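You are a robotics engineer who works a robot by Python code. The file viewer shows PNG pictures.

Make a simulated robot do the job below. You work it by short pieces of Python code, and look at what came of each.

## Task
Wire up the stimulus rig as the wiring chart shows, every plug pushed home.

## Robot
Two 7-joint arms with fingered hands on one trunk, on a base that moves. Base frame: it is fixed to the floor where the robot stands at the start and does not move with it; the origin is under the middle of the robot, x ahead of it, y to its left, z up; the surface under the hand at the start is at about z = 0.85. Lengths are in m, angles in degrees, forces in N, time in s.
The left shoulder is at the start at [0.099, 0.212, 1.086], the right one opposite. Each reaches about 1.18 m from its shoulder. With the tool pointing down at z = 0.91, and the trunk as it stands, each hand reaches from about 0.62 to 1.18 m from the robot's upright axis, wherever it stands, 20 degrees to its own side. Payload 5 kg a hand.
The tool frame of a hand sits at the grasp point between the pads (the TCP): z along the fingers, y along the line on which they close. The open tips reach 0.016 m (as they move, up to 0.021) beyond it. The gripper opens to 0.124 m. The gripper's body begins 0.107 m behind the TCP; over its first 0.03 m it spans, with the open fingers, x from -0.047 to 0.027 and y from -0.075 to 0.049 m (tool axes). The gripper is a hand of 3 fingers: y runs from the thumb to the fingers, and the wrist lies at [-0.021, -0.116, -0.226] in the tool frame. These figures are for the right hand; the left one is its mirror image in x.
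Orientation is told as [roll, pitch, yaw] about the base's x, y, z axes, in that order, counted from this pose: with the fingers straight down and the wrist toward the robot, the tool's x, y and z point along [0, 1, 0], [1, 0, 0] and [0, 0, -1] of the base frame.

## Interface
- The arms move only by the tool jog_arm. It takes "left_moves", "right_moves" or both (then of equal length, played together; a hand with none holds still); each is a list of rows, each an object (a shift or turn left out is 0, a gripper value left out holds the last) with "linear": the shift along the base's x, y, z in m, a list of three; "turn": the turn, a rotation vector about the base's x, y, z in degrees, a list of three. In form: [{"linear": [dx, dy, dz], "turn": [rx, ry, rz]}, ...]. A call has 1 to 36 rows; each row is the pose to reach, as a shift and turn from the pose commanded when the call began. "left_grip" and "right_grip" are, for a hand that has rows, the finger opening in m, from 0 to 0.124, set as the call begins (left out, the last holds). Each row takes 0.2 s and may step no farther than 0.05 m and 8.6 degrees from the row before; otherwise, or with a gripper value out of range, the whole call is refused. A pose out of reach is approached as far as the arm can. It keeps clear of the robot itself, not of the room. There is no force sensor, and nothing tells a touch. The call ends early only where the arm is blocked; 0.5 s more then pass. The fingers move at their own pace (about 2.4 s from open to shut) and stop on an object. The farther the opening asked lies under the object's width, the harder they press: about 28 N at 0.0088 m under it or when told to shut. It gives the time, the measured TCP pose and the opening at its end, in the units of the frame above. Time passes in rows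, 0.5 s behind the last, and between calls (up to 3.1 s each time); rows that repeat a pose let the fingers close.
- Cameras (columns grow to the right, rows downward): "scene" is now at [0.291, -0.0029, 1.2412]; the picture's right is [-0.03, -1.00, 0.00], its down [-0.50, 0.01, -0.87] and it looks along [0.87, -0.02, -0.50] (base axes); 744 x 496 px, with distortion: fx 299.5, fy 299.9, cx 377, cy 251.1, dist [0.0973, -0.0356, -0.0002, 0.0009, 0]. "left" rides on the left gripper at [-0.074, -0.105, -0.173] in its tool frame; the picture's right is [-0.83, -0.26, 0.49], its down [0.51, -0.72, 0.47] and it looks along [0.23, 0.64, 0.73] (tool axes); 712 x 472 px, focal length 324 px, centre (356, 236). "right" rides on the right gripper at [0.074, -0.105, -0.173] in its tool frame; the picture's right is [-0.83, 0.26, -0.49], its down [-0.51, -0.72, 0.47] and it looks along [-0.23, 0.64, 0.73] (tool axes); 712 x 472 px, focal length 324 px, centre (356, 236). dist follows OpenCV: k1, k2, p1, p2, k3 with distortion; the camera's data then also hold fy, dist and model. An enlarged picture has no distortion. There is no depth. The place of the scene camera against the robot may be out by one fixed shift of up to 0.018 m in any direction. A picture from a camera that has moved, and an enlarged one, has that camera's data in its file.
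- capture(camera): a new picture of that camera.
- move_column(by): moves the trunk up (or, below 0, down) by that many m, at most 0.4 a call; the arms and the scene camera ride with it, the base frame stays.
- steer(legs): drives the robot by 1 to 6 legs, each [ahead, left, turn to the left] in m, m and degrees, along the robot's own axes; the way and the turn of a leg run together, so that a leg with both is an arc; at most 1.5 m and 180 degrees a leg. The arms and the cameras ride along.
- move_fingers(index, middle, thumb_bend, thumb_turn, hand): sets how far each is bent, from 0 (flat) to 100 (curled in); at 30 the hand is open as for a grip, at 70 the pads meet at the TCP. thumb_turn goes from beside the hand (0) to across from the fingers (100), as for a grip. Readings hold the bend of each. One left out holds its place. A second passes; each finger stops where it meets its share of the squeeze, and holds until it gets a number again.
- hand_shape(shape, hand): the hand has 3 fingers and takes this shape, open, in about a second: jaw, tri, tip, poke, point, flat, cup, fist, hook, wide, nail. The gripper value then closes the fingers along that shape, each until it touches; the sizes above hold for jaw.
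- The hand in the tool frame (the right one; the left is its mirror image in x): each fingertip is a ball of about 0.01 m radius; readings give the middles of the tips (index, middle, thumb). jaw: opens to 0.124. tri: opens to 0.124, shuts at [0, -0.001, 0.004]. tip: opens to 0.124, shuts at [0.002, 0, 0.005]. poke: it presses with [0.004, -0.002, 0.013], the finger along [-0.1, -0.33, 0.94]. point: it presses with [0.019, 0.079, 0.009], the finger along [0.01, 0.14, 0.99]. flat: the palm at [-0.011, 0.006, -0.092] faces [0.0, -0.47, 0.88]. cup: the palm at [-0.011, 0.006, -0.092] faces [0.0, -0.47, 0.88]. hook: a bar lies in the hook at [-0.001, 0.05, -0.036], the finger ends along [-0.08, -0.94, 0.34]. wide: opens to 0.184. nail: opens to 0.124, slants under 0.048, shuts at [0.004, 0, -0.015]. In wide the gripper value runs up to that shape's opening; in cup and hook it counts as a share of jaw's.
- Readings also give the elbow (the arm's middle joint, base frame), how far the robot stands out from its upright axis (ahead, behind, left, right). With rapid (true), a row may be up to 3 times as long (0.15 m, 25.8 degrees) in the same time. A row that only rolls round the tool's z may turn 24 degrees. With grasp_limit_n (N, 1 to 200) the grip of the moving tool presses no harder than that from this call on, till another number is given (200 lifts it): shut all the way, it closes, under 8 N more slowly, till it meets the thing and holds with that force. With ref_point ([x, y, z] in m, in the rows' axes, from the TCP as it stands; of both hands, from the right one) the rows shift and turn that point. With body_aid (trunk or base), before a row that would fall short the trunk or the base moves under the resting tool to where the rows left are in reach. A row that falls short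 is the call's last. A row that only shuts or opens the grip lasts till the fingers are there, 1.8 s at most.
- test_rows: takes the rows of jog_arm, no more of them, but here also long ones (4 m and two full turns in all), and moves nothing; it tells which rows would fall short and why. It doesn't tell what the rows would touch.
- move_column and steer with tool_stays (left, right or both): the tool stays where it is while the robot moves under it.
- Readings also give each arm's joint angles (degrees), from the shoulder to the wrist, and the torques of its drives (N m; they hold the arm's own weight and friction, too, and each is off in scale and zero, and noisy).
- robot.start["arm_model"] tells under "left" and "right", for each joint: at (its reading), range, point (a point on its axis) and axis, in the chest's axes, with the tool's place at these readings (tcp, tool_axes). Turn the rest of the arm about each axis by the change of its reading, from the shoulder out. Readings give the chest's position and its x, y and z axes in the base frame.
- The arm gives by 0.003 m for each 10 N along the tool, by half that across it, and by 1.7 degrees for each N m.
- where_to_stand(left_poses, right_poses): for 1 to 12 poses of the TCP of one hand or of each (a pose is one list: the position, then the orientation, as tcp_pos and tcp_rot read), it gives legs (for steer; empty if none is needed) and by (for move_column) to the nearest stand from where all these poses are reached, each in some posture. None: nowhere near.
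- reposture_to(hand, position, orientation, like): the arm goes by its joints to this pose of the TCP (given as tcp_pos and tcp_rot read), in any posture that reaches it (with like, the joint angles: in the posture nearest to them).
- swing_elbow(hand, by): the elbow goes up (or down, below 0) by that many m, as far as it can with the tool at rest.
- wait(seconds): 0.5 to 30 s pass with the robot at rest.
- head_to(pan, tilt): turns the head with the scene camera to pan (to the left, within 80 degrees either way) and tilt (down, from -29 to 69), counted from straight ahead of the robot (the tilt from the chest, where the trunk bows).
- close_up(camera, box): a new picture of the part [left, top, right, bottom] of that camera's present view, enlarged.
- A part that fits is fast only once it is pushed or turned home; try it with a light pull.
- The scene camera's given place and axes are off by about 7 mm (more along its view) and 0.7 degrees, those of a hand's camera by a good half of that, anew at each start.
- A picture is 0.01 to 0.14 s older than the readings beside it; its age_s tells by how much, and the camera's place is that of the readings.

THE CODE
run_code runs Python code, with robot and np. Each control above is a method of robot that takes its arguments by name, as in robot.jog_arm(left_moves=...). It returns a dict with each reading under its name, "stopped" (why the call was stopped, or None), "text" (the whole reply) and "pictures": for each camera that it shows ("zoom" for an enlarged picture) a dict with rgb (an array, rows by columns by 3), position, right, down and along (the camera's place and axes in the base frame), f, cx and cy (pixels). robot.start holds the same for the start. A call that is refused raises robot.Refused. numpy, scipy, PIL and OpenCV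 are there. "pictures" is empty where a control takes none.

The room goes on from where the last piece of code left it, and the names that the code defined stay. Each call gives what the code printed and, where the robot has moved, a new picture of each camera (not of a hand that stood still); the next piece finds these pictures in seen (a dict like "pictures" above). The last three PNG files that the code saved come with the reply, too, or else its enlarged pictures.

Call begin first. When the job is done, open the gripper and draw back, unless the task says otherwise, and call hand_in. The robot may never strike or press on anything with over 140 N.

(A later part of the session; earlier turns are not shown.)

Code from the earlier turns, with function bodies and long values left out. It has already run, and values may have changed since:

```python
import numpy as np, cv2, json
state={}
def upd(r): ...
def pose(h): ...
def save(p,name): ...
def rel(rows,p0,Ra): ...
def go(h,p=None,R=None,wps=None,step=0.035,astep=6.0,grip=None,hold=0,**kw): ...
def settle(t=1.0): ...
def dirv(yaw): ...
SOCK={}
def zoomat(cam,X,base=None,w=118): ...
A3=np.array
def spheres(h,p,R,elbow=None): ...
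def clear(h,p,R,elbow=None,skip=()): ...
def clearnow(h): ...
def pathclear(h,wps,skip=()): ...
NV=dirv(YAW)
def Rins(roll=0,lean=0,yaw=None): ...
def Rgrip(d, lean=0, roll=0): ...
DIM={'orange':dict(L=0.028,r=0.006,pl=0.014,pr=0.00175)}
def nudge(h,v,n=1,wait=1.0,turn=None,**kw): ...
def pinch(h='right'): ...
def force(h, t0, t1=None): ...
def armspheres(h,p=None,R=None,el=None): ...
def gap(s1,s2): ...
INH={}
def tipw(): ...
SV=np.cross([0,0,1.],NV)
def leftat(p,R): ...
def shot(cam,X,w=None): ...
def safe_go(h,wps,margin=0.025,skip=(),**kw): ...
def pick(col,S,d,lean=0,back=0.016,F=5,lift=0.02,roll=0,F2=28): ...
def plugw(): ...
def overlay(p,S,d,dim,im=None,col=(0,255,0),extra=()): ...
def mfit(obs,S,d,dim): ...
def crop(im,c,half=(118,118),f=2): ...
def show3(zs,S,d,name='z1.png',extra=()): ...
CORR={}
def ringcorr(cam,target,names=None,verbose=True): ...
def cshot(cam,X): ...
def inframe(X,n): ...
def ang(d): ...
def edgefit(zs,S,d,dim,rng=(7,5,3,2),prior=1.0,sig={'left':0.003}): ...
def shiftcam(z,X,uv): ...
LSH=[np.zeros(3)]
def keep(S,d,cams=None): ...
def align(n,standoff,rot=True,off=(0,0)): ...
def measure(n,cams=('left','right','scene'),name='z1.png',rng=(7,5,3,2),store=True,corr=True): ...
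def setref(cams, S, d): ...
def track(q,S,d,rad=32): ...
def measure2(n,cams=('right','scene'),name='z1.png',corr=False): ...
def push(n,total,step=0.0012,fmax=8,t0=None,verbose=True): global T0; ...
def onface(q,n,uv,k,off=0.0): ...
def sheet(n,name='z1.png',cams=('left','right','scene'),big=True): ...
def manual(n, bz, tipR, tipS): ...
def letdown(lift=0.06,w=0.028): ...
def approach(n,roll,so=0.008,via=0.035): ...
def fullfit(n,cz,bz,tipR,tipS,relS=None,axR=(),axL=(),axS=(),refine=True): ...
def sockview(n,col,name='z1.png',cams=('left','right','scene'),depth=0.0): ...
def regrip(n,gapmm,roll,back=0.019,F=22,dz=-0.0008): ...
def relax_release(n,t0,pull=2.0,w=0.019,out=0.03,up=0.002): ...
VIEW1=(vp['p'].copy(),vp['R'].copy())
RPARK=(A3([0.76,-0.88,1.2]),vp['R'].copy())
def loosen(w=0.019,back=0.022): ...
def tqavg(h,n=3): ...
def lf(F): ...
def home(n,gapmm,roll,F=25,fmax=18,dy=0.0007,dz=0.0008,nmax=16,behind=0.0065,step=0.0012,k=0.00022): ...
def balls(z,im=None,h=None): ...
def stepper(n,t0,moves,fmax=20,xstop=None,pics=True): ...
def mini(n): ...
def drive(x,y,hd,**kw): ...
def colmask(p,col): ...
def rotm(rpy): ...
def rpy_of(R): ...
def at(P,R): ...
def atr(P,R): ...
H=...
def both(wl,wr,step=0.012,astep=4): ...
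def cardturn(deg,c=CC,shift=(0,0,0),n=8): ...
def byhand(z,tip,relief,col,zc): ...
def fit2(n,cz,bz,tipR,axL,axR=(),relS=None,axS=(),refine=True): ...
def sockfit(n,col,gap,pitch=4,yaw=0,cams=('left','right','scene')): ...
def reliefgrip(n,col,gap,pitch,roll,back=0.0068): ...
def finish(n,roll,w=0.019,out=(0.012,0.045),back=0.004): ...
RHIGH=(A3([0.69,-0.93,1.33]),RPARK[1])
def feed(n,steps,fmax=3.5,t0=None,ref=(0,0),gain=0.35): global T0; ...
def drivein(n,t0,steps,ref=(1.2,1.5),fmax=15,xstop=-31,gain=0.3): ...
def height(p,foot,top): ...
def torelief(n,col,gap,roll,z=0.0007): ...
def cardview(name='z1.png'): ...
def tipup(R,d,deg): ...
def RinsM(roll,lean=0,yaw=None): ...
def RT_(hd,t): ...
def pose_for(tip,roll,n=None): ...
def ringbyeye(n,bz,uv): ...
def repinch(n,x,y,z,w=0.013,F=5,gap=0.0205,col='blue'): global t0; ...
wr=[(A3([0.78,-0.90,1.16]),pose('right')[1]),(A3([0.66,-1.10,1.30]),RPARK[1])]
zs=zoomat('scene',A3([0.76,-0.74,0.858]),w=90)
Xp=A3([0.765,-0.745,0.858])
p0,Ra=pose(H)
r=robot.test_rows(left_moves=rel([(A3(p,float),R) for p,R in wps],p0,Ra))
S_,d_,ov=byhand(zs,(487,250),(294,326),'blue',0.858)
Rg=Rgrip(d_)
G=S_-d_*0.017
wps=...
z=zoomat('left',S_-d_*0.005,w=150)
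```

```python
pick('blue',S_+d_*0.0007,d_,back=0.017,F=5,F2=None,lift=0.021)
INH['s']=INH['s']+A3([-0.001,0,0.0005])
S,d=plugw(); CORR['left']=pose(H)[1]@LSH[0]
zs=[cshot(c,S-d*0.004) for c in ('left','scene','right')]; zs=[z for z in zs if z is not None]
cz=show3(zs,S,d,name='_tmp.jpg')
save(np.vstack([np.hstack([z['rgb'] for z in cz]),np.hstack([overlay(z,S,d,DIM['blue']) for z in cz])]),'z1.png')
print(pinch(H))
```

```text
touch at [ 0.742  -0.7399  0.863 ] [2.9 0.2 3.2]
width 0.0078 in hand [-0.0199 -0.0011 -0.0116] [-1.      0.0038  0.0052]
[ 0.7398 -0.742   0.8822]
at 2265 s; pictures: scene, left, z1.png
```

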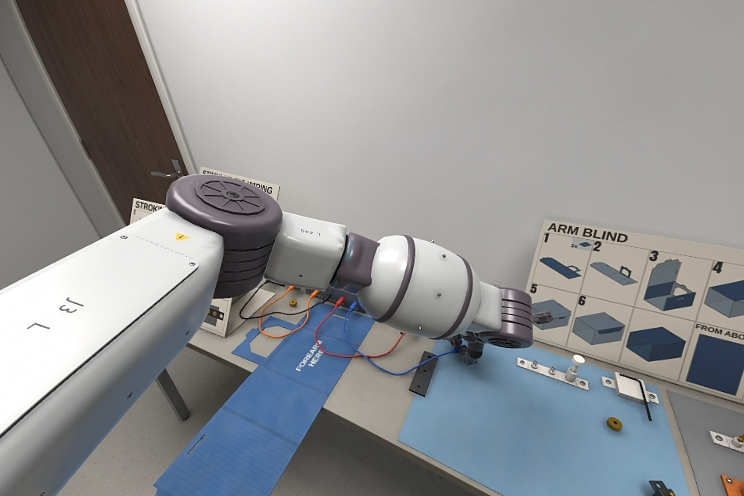

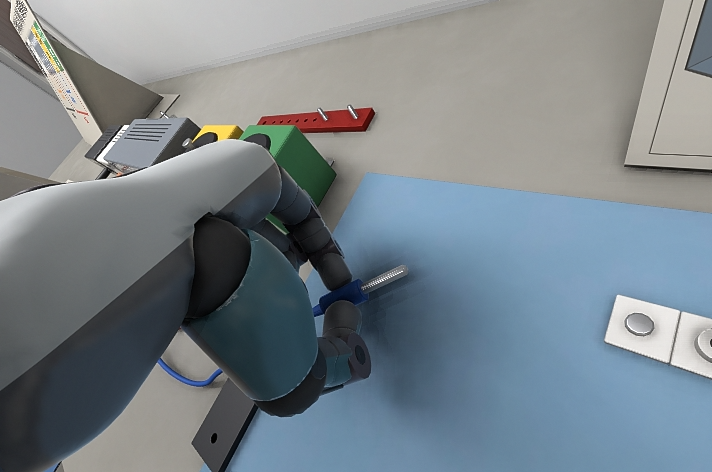

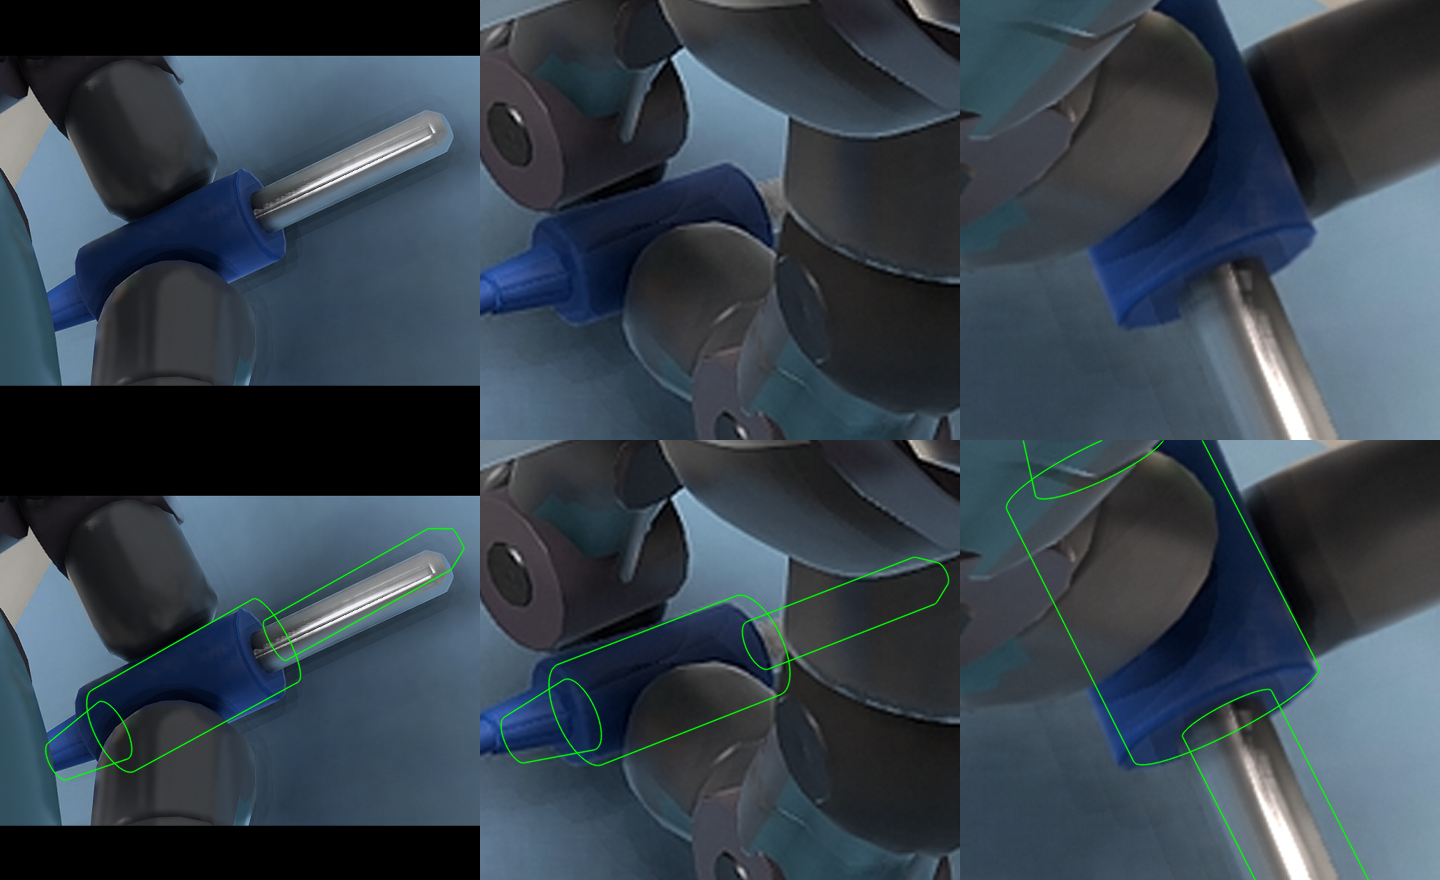

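```python
INH['s']=INH['s']+A3([0.0025,0,0])
wps=[at([0.735,-0.735,0.915],Rins(0,0,-42)),at([0.712,-0.68,0.925],Rins(0,0,-30)),at([0.705,-0.62,0.925],Rins(3,0,-18))]
print(pathclear(H,wps))
for p,R in wps:
    tip=p+R@(INH['s']+INH['d']*0.0295); print(inframe(tip,'elbow'))
go(H,wps=wps,step=0.008,astep=2.5); settle(1.0); print(state['left_grip_width'],pinch(H))
```

```text
(0.019, 'boxes', 4, [0.723, -0.709, 0.905])
[  -2.56 -149.55   31.43]
[-26.02 -89.09  41.43]
[-35.7  -21.22  41.46]
0.0078 [ 0.7058 -0.6179  0.9263]
at 2271 s; pictures: scene, left
```

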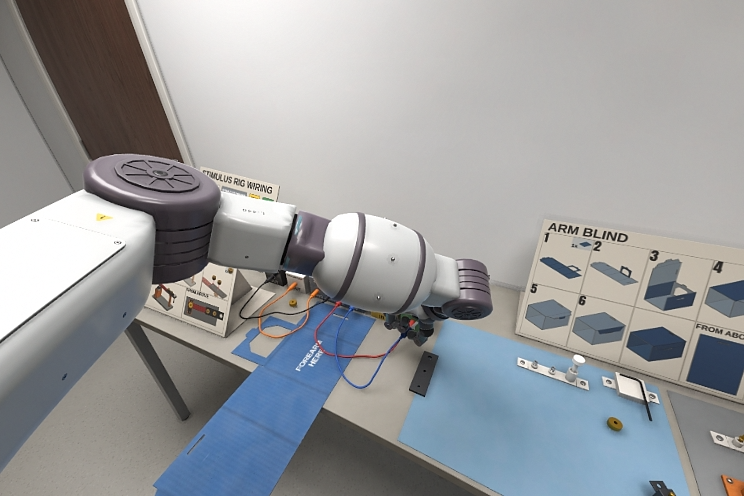

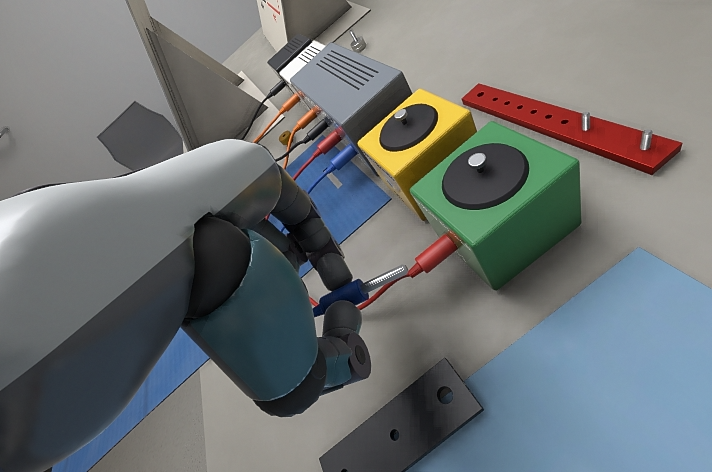

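```python
p1,R1_=pose_for(SOCK['wrist']-NV*0.03+A3([0,0,0.035]),10); p2,R2_=pose_for(SOCK['wrist']-NV*0.018+A3([0,0,0.004]),10)
print(pathclear(H,[(p1,R1_),(p2,R2_)],skip=('table',)))
go(H,wps=[(p1,R1_),(p2,R2_)],step=0.007,astep=2.5); settle(1.0); print(state['left_grip_width'],inframe(tipw(),'wrist'),clearnow(H),state['left_joint angles'])
for off in ([-0.02,-0.28,0.035],[-0.015,-0.27,0.02],[-0.01,-0.26,0.03]):
    pv=VIEW1[0]+A3(off); print(off,pv,round(gap(spheres('right',pv,VIEW1[1]),armspheres('left')),3),clear('right',pv,VIEW1[1]))
cardview('z0.png')
```

```text
(0.045, 'boxes', 4, [0.727, -0.516, 0.873])
0.0079 [-18.7   -0.41   1.68] {'table': (0.023, 1), 'boxes': (0.046, 4), 'clutter': (0.181, 13)} [108.8, 14.1, -117.9, 82.1, 62.1, -98.5, 142.7]
[-0.02, -0.28, 0.035] [ 0.8049 -0.8532  1.0713] 0.127 {'clutter': (0.108, 14), 'blind': (0.14, 2), 'clutter2': (0.147, 13)}
[-0.015, -0.27, 0.02] [ 0.8099 -0.8432  1.0563] 0.118 {'clutter': (0.093, 14), 'blind': (0.129, 2), 'clutter2': (0.146, 13)}
[-0.01, -0.26, 0.03] [ 0.8149 -0.8332  1.0663] 0.115 {'clutter': (0.103, 14), 'blind': (0.13, 2), 'clutter2': (0.161, 13)}
at 2276 s; pictures: scene, left, z0.png
```

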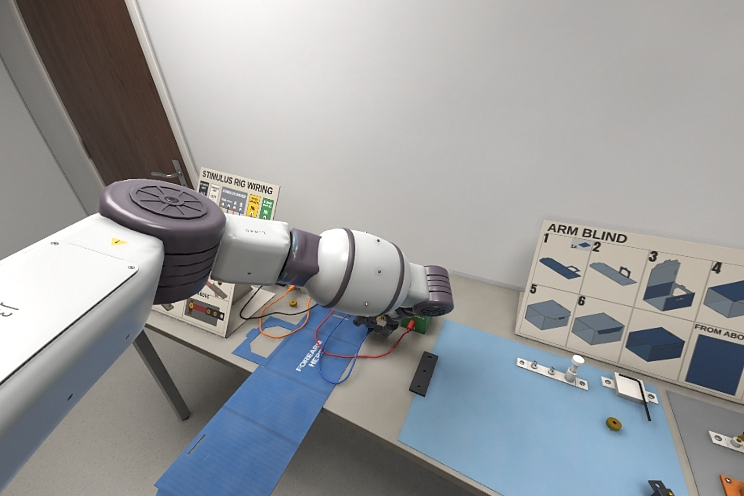

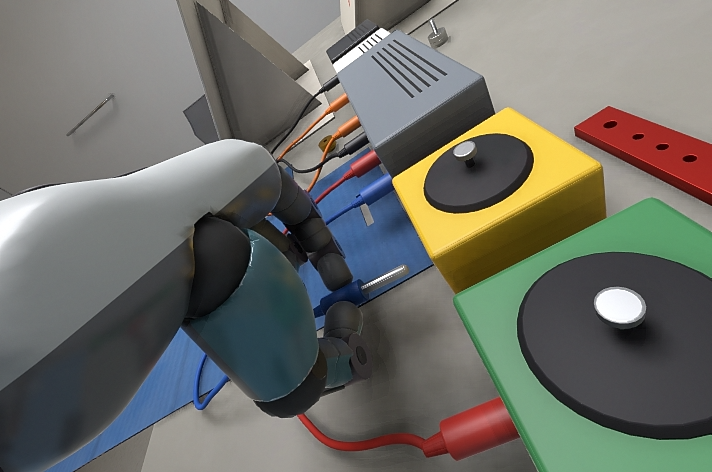

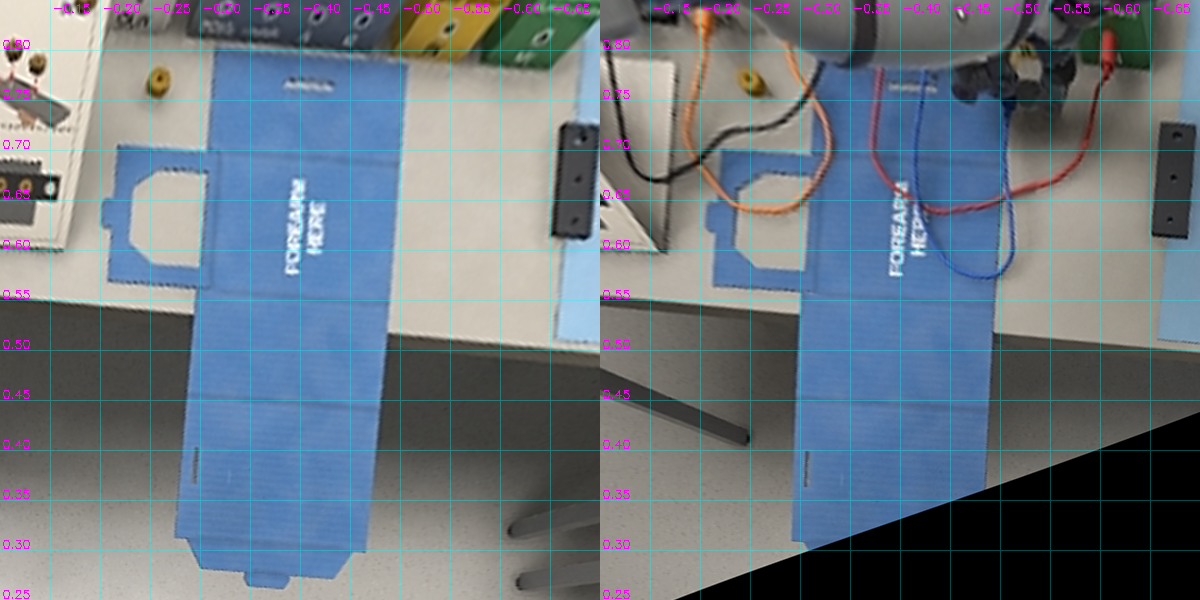

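```python
pv=VIEW1[0]+A3([-0.015,-0.265,0.025])
wr=[(A3([0.76,-0.93,1.18]),VIEW1[1]),(pv,VIEW1[1])]
print(pathclear('right',wr))
safe_go('right',wr,margin=0.03); settle(1.0)
print(state['right_elbow'],clearnow('right'),round(gap(armspheres('left'),armspheres('right')),3))
```

```text
(0.098, 'clutter', 14, [0.81, -0.838, 1.061])
[0.3385, -1.3014, 1.0203] {'clutter2': (0.038, 19), 'clutter': (0.071, 19), 'table': (0.095, 23)} 0.116
at 2281 s; pictures: scene, right
```

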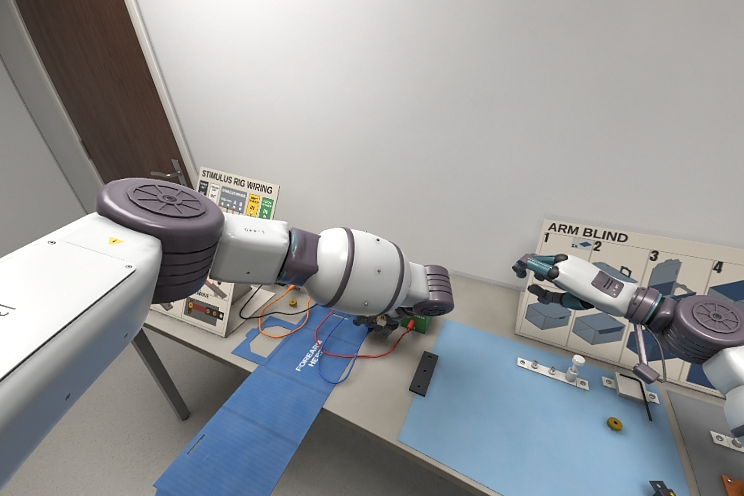

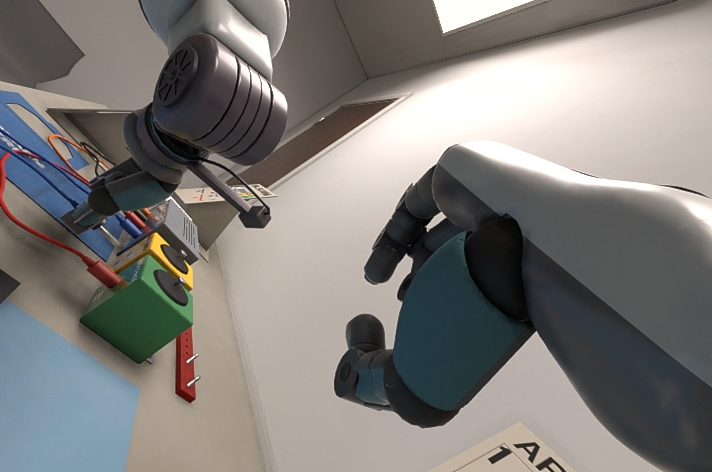

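```python
upd(robot.swing_elbow(hand='right',by=0.08)); print(state['right_elbow'],clearnow('right'))
upd(robot.swing_elbow(hand='left',by=0.08)); print(state['left_elbow'],state['left_grip_width'],inframe(tipw(),'wrist'))
p2,R2_=pose_for(SOCK['wrist']-NV*0.009,10)
go(H,wps=[(p2,R2_)],step=0.004,astep=2.5); settle(2.0)
print(inframe(tipw(),'wrist'),state['left_joint angles'])
ringcorr('right','wrist',names=['wrist']); ringcorr('scene','wrist',names=['wrist'])
cz,bz=sheet('wrist')
```

```text
[0.3611, -1.347, 1.0986] {'clutter2': (0.056, 19), 'clutter': (0.095, 14), 'blind': (0.129, 2)}
[0.4433, -0.4358, 1.356] 0.0079 [-18.67  -0.51   1.6 ]
[-9.63 -1.11  1.8 ] [117.0, 8.2, -131.2, 80.7, 73.5, -88.7, 145.3]
right corr mm [ 0.15 -0.35 -0.89] {'wrist': [-0.2, 0.4, 0.9]}
scene corr mm [ 0.05 -0.04  0.04] {'wrist': [-0.1, 0.0, -0.0]}
at 2286 s; pictures: scene, left, z1.png
```

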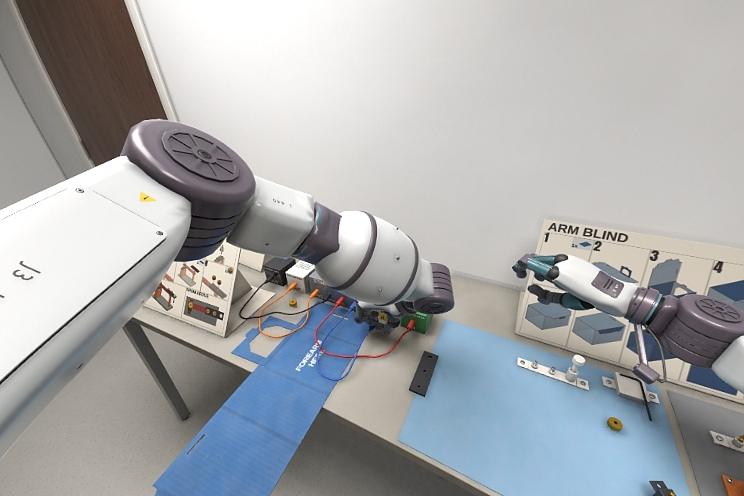

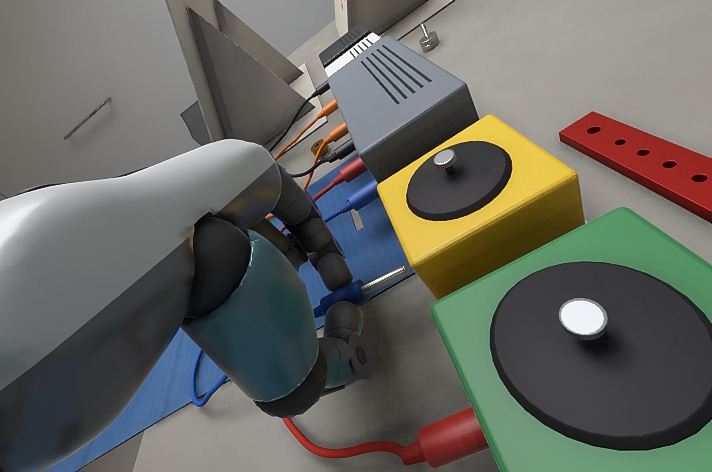

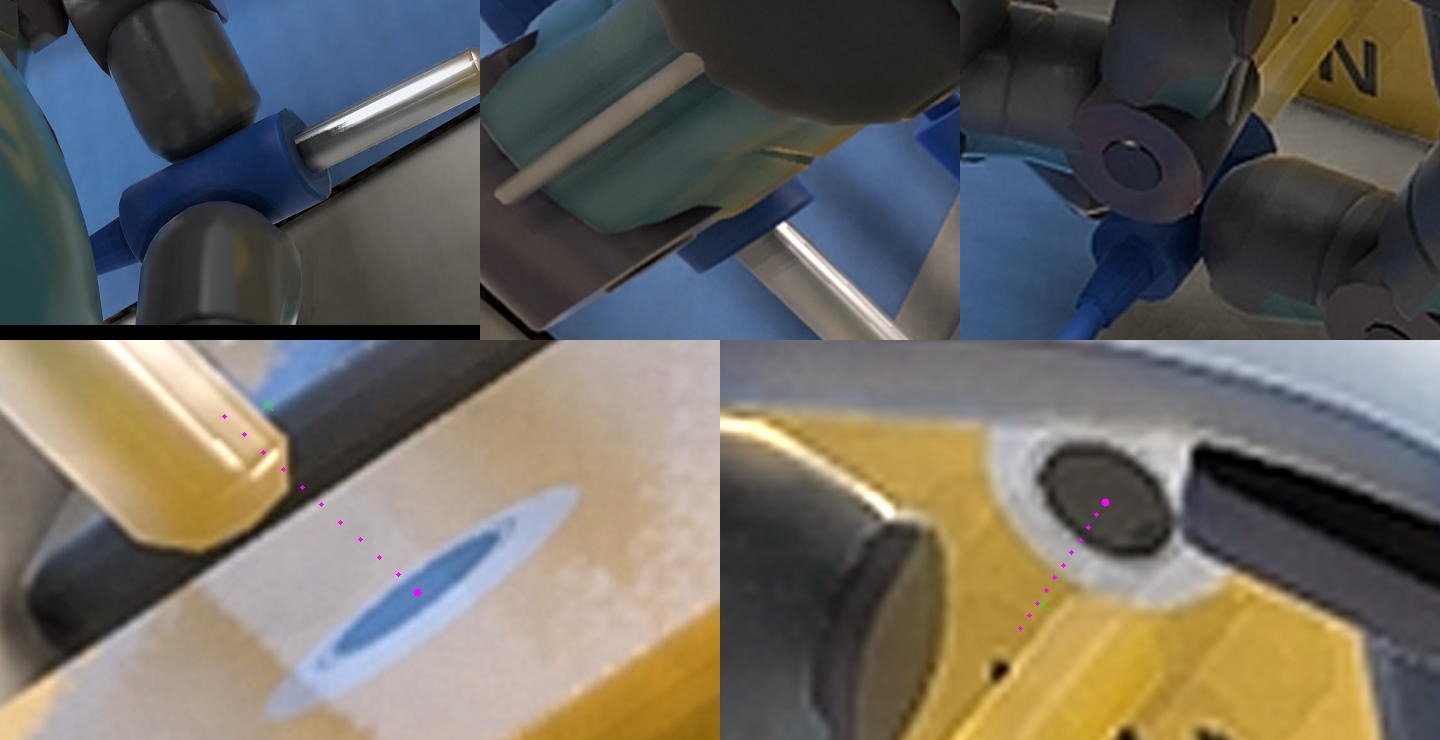

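```python
fit2('wrist',cz,bz,(249,517),[(312,153),(455,80)],axR=[(765,250),(858,334)],relS=(1094,303),axS=[(1275,102),(1330,28)])
```

```text
res [-0.06  0.4   0.7  -0.2   0.31  0.06  0.5  -0.84  0.44 -0.48]
manual [-7.11 -6.71 -0.2 ] [-7.2  1.8]
refined [-6.65 -6.1  -0.61] [-6.3  0.9]
at 2286 s; pictures: z0.png
```

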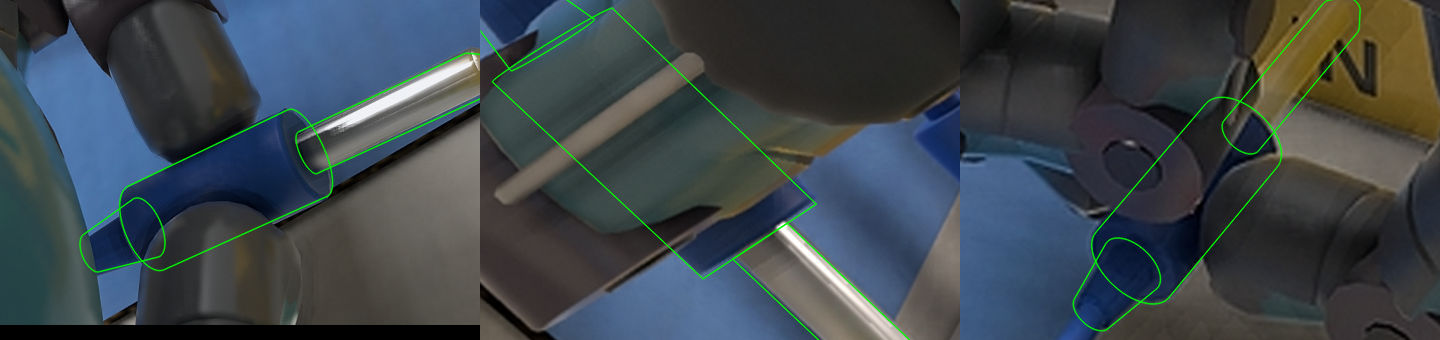

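```python
align('wrist',0.0045); settle(1.0)
print(inframe(tipw(),'wrist'),state['left_grip_width'],state['left_joint angles'],clearnow(H))
ringcorr('right','wrist',names=['wrist'])
cz,bz=sheet('wrist')
```

```text
[-4.51  0.56 -0.59] 0.0079 [112.0, 9.8, -123.1, 76.4, 71.5, -96.8, 144.8] {'table': (0.024, 1), 'boxes': (0.033, 6), 'clutter': (0.181, 13)}
right corr mm [ 0.14 -0.33 -0.86] {'wrist': [-0.1, 0.3, 0.9]}
at 2290 s; pictures: scene, left, z1.png
```

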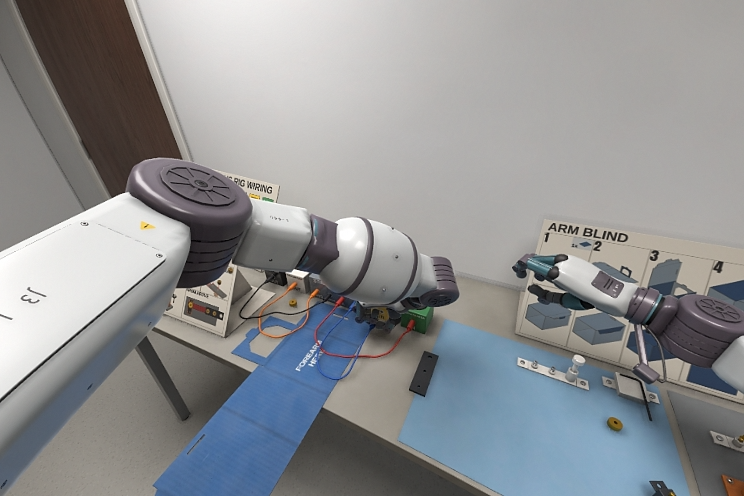

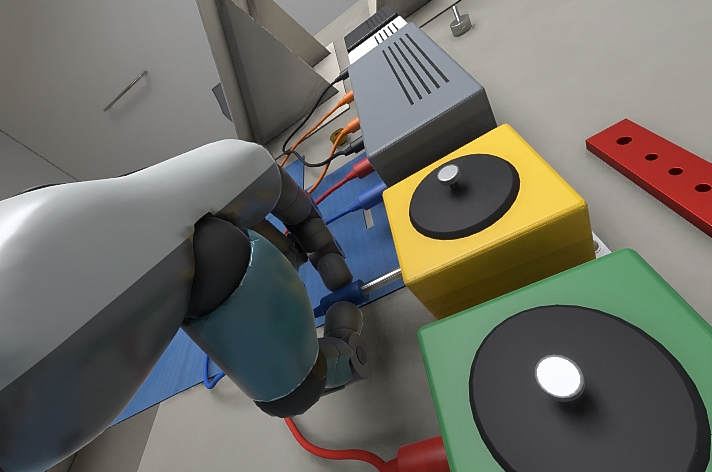

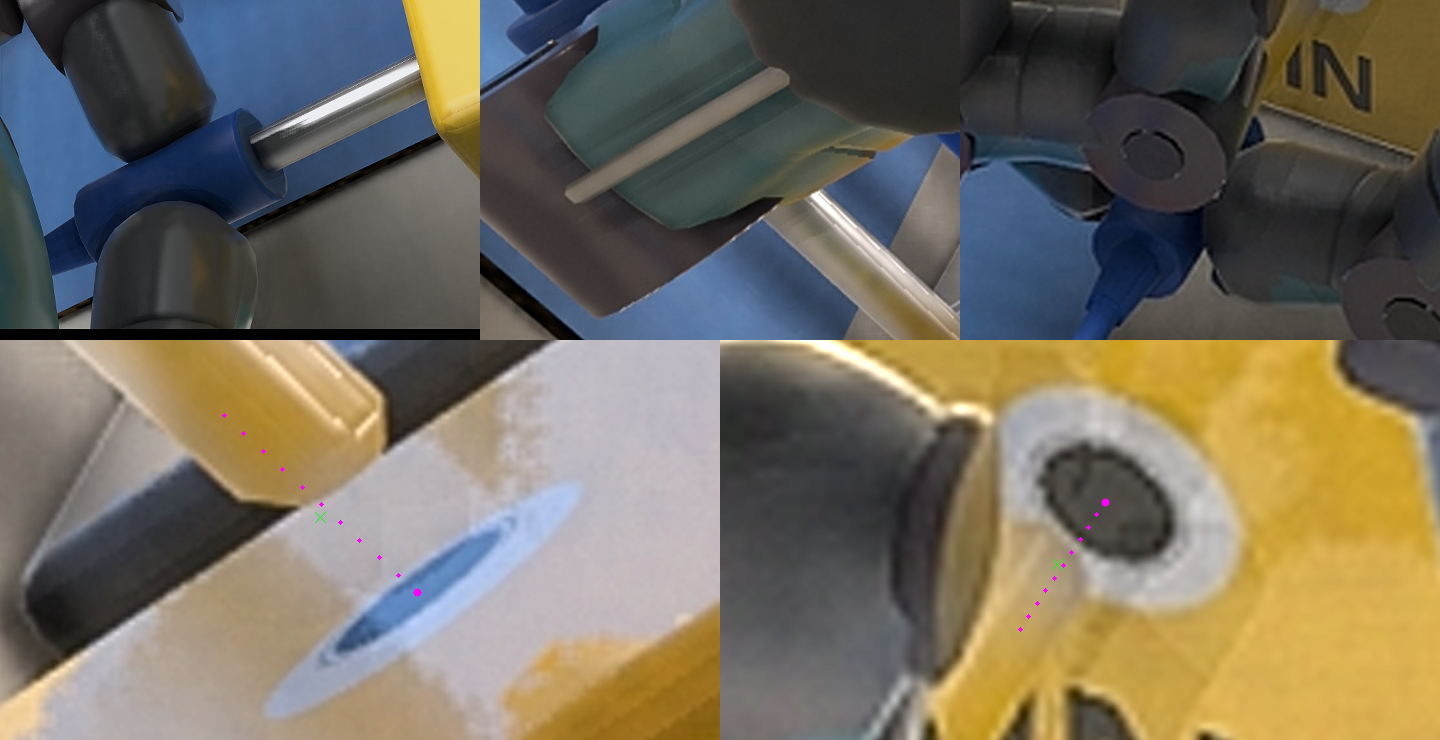

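```python
tip=manual('wrist',bz,(343,478),(1054,538))
S,d=plugw(); save(np.hstack([overlay(z,S,d,DIM['blue'],extra=[SOCK['wrist']]) for z in cz])[60:400],'z0.png'); print(ang(d))
```

```text
tip [-5.12  0.46  1.37] miss [0.27 0.27] s [-0.0209 -0.0031 -0.0105]
[-0.  -0.1]
at 2290 s; pictures: z0.png
```

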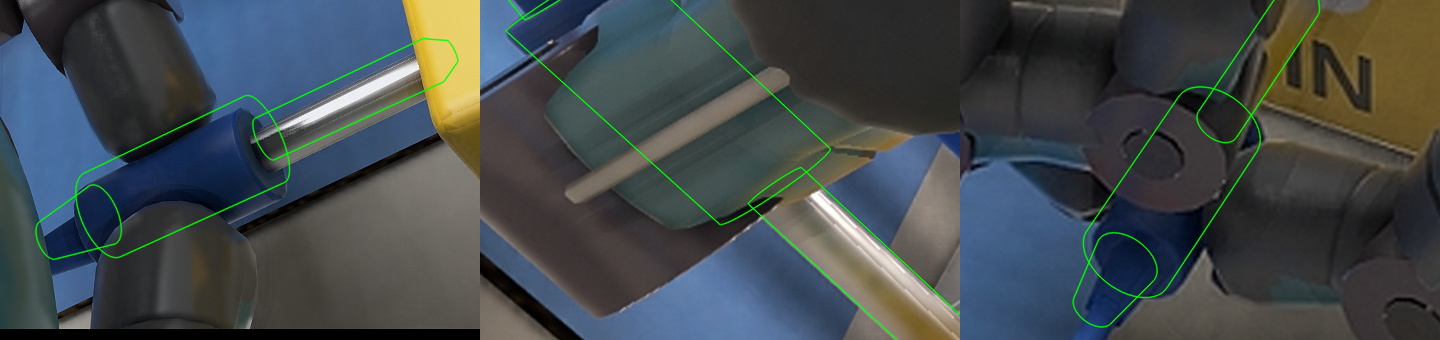

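```python
nudge(H,NV*0.0025-SV*0.0004+A3([0,0,-0.0013]),wait=1.5)
print(inframe(tipw(),'wrist'))
cz,bz=sheet('wrist')
```

```text
[-3.27 -0.07  1.57]
at 2292 s; pictures: scene, z1.png
```

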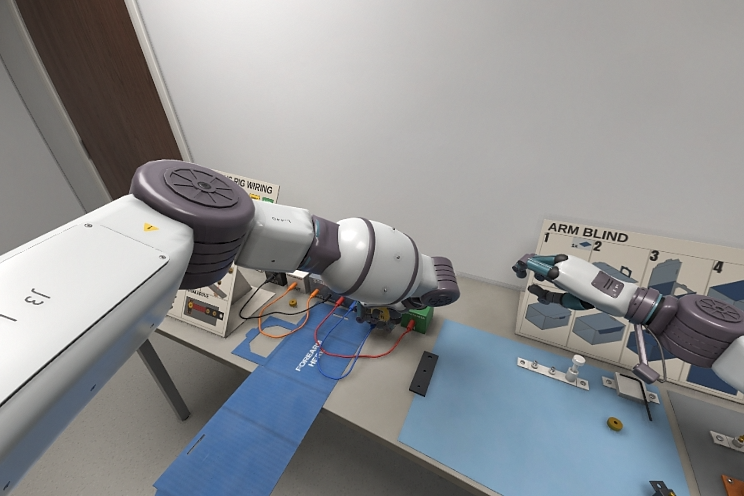

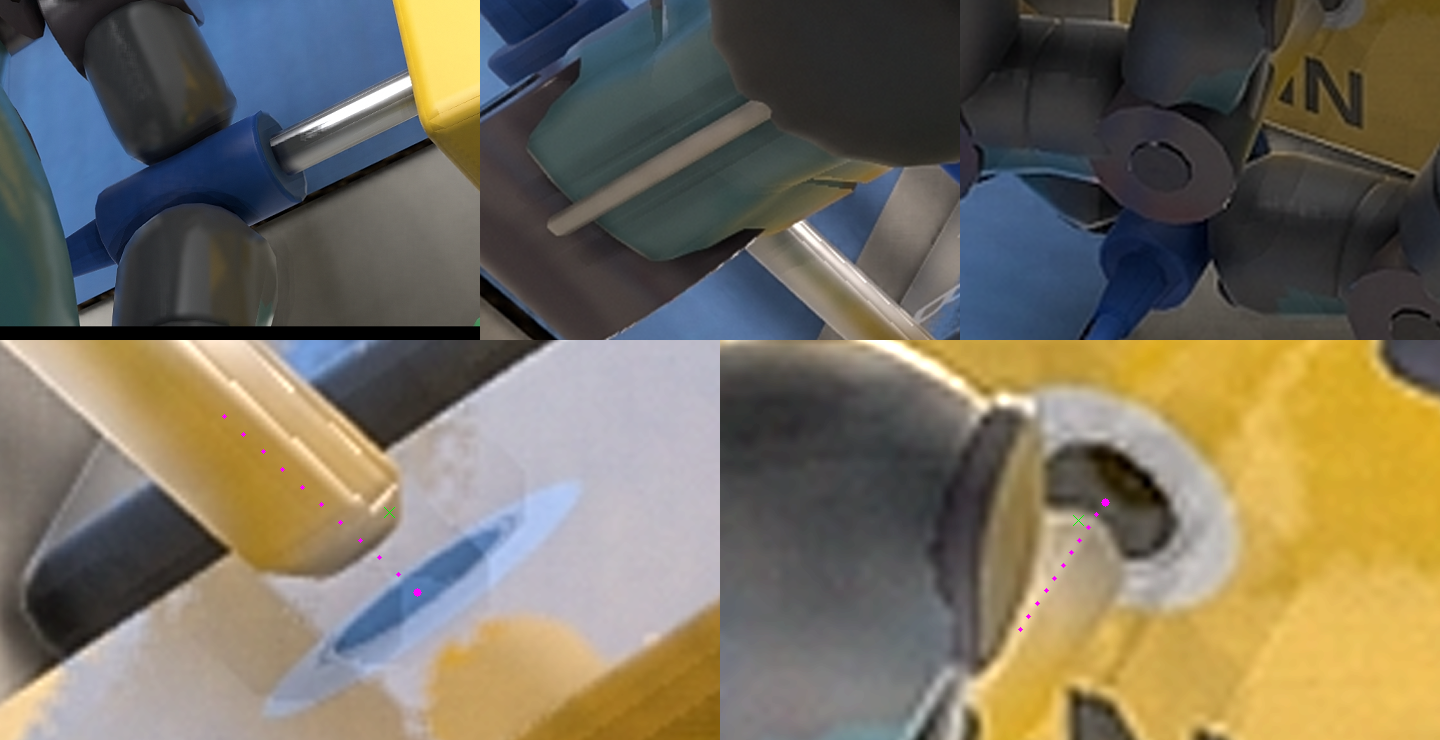

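```python
tip=manual('wrist',bz,(360,548),(1088,530))
feed('wrist',[1.5,1.5,1.5,2,2,2,2,1.5],gain=0.12,fmax=3.0)
cz,bz=sheet('wrist')
```

```text
tip [-2.58 -0.22  0.03] miss [0.25 0.25] s [-0.0216 -0.0036 -0.0091]
0 tip [ 0.16 -0.38 -2.57] F [-0.  -0.5  1.6] 0.0079
1 tip [ 1.86 -0.32 -0.97] F [ 0.2  0.6 -1. ] 0.0079
2 tip [ 2.96 -0.22 -1.17] F [ 0.5  0.7 -1.6] 0.0079
3 tip [ 4.42 -0.67 -1.85] F [-0.   0.6 -0.7] 0.0078
4 tip [ 7.75  0.24 -0.35] F [ 0.3  0.6 -1. ] 0.0078
5 tip [9.58 1.9  1.22] F [-0.  -0.3  0.2] 0.0078
6 tip [12.41 -0.55 -0.08] F [-1.  -0.6  0.2] 0.0078
7 tip [12.86  0.09  0.12] F [-2.4  0.6 -0.5] 0.0086
at 2300 s; pictures: scene, left, z1.png
```

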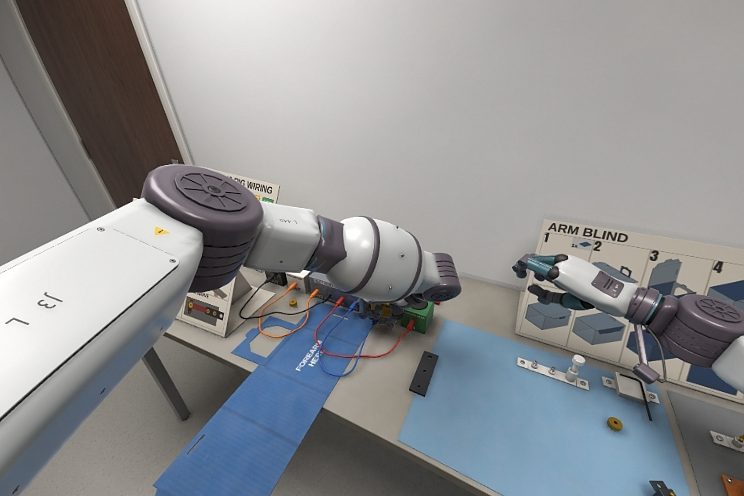

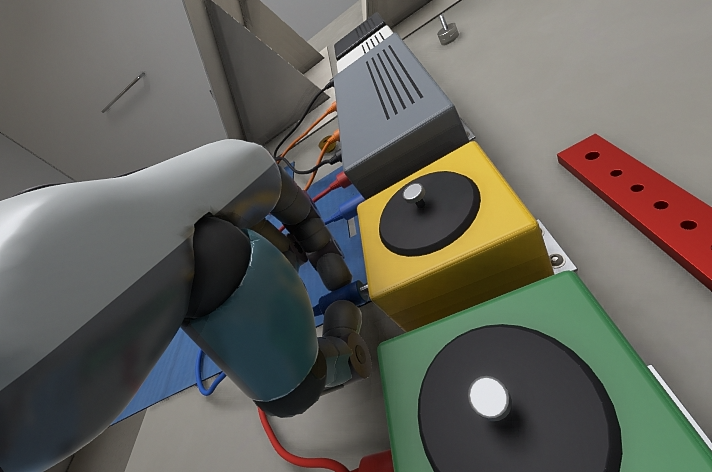

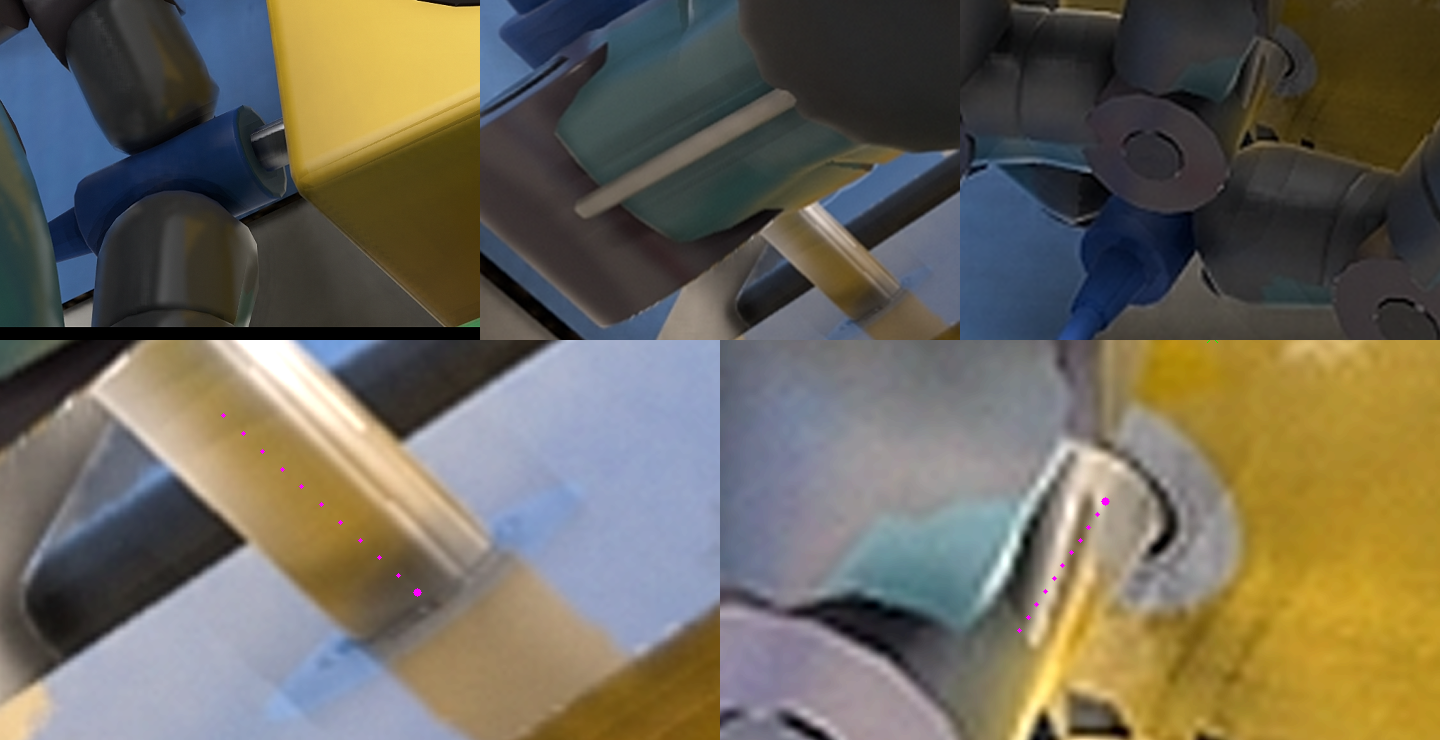

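```python
torelief('wrist','blue',0.018,12,z=0.001)
```

```text
[-52.13  -0.    -0.89] want [-52.8   1.3   1. ]
[-53.41   2.99   0.71]
at 2307 s; pictures: scene, left, z1.png
```

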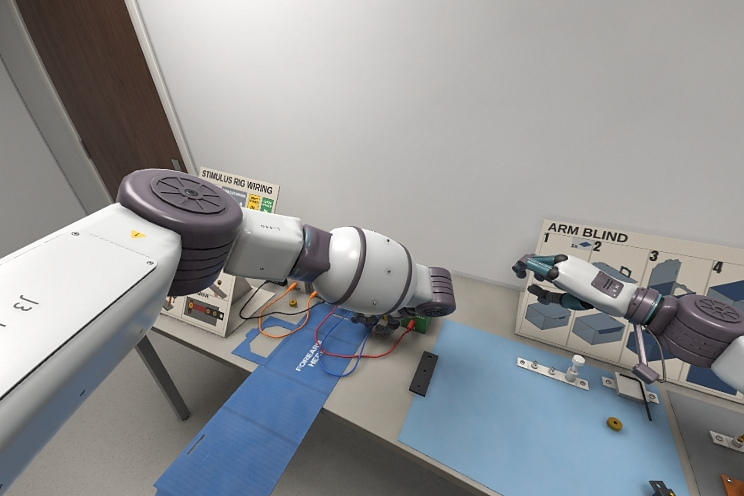

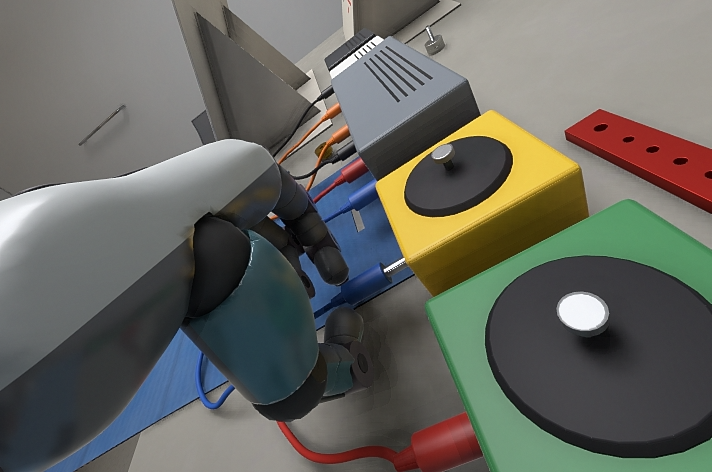

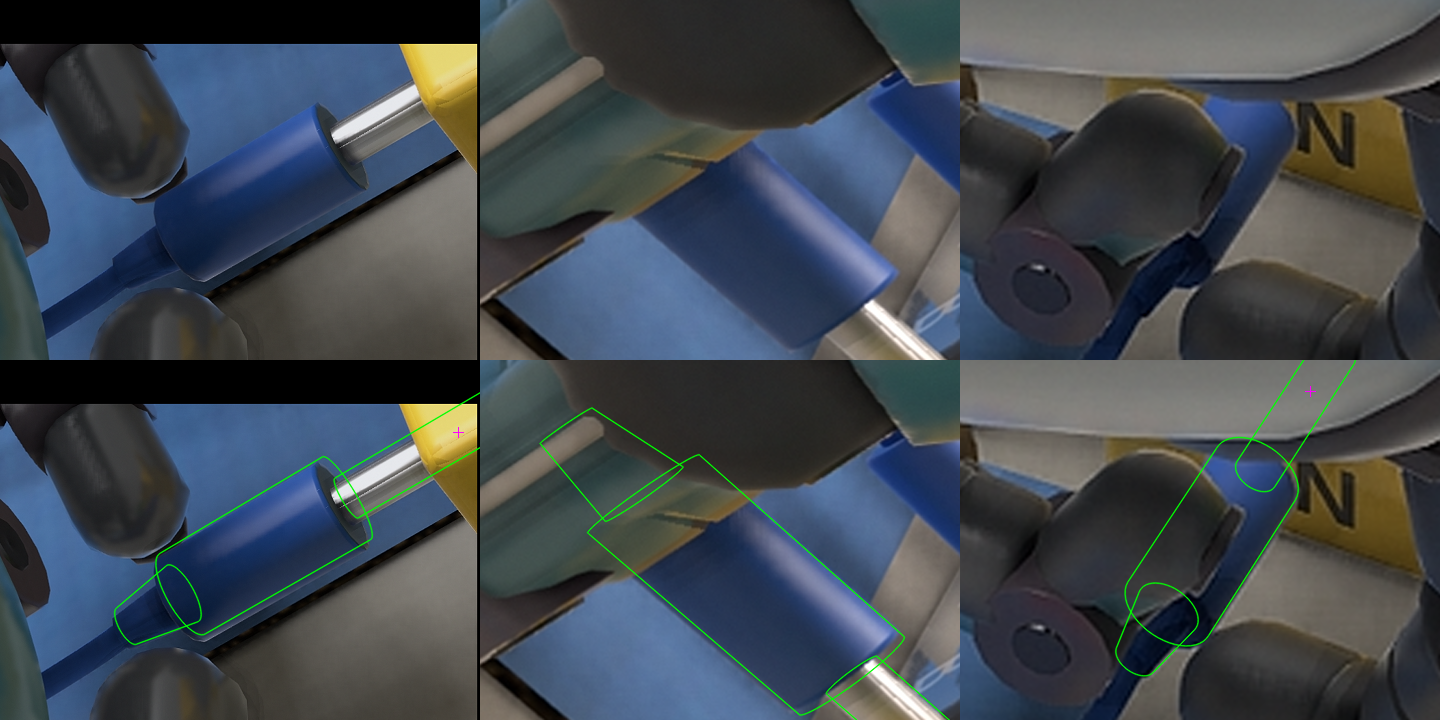

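```python
nudge(H,-NV*0.001-SV*0.0008,wait=1.0); print(inframe(pinch(H),'wrist'))
t0=tqavg(H)
upd(robot.jog_arm(left_moves=[{}]*8,left_grip=0.0,grasp_limit_n=5)); settle(0.5)
print(state['left_grip_width'],inframe(pinch(H),'wrist'),lf(force(H,t0,tqavg(H,2))))
S,d=sockfit('wrist','blue',0.018,pitch=1.3)
```

```text
[-54.7    2.87   1.61]
0.0032 [-53.49   2.15   1.17] [-1.8  1.  -1.1]
at 2314 s; pictures: scene, left, z1.png
```

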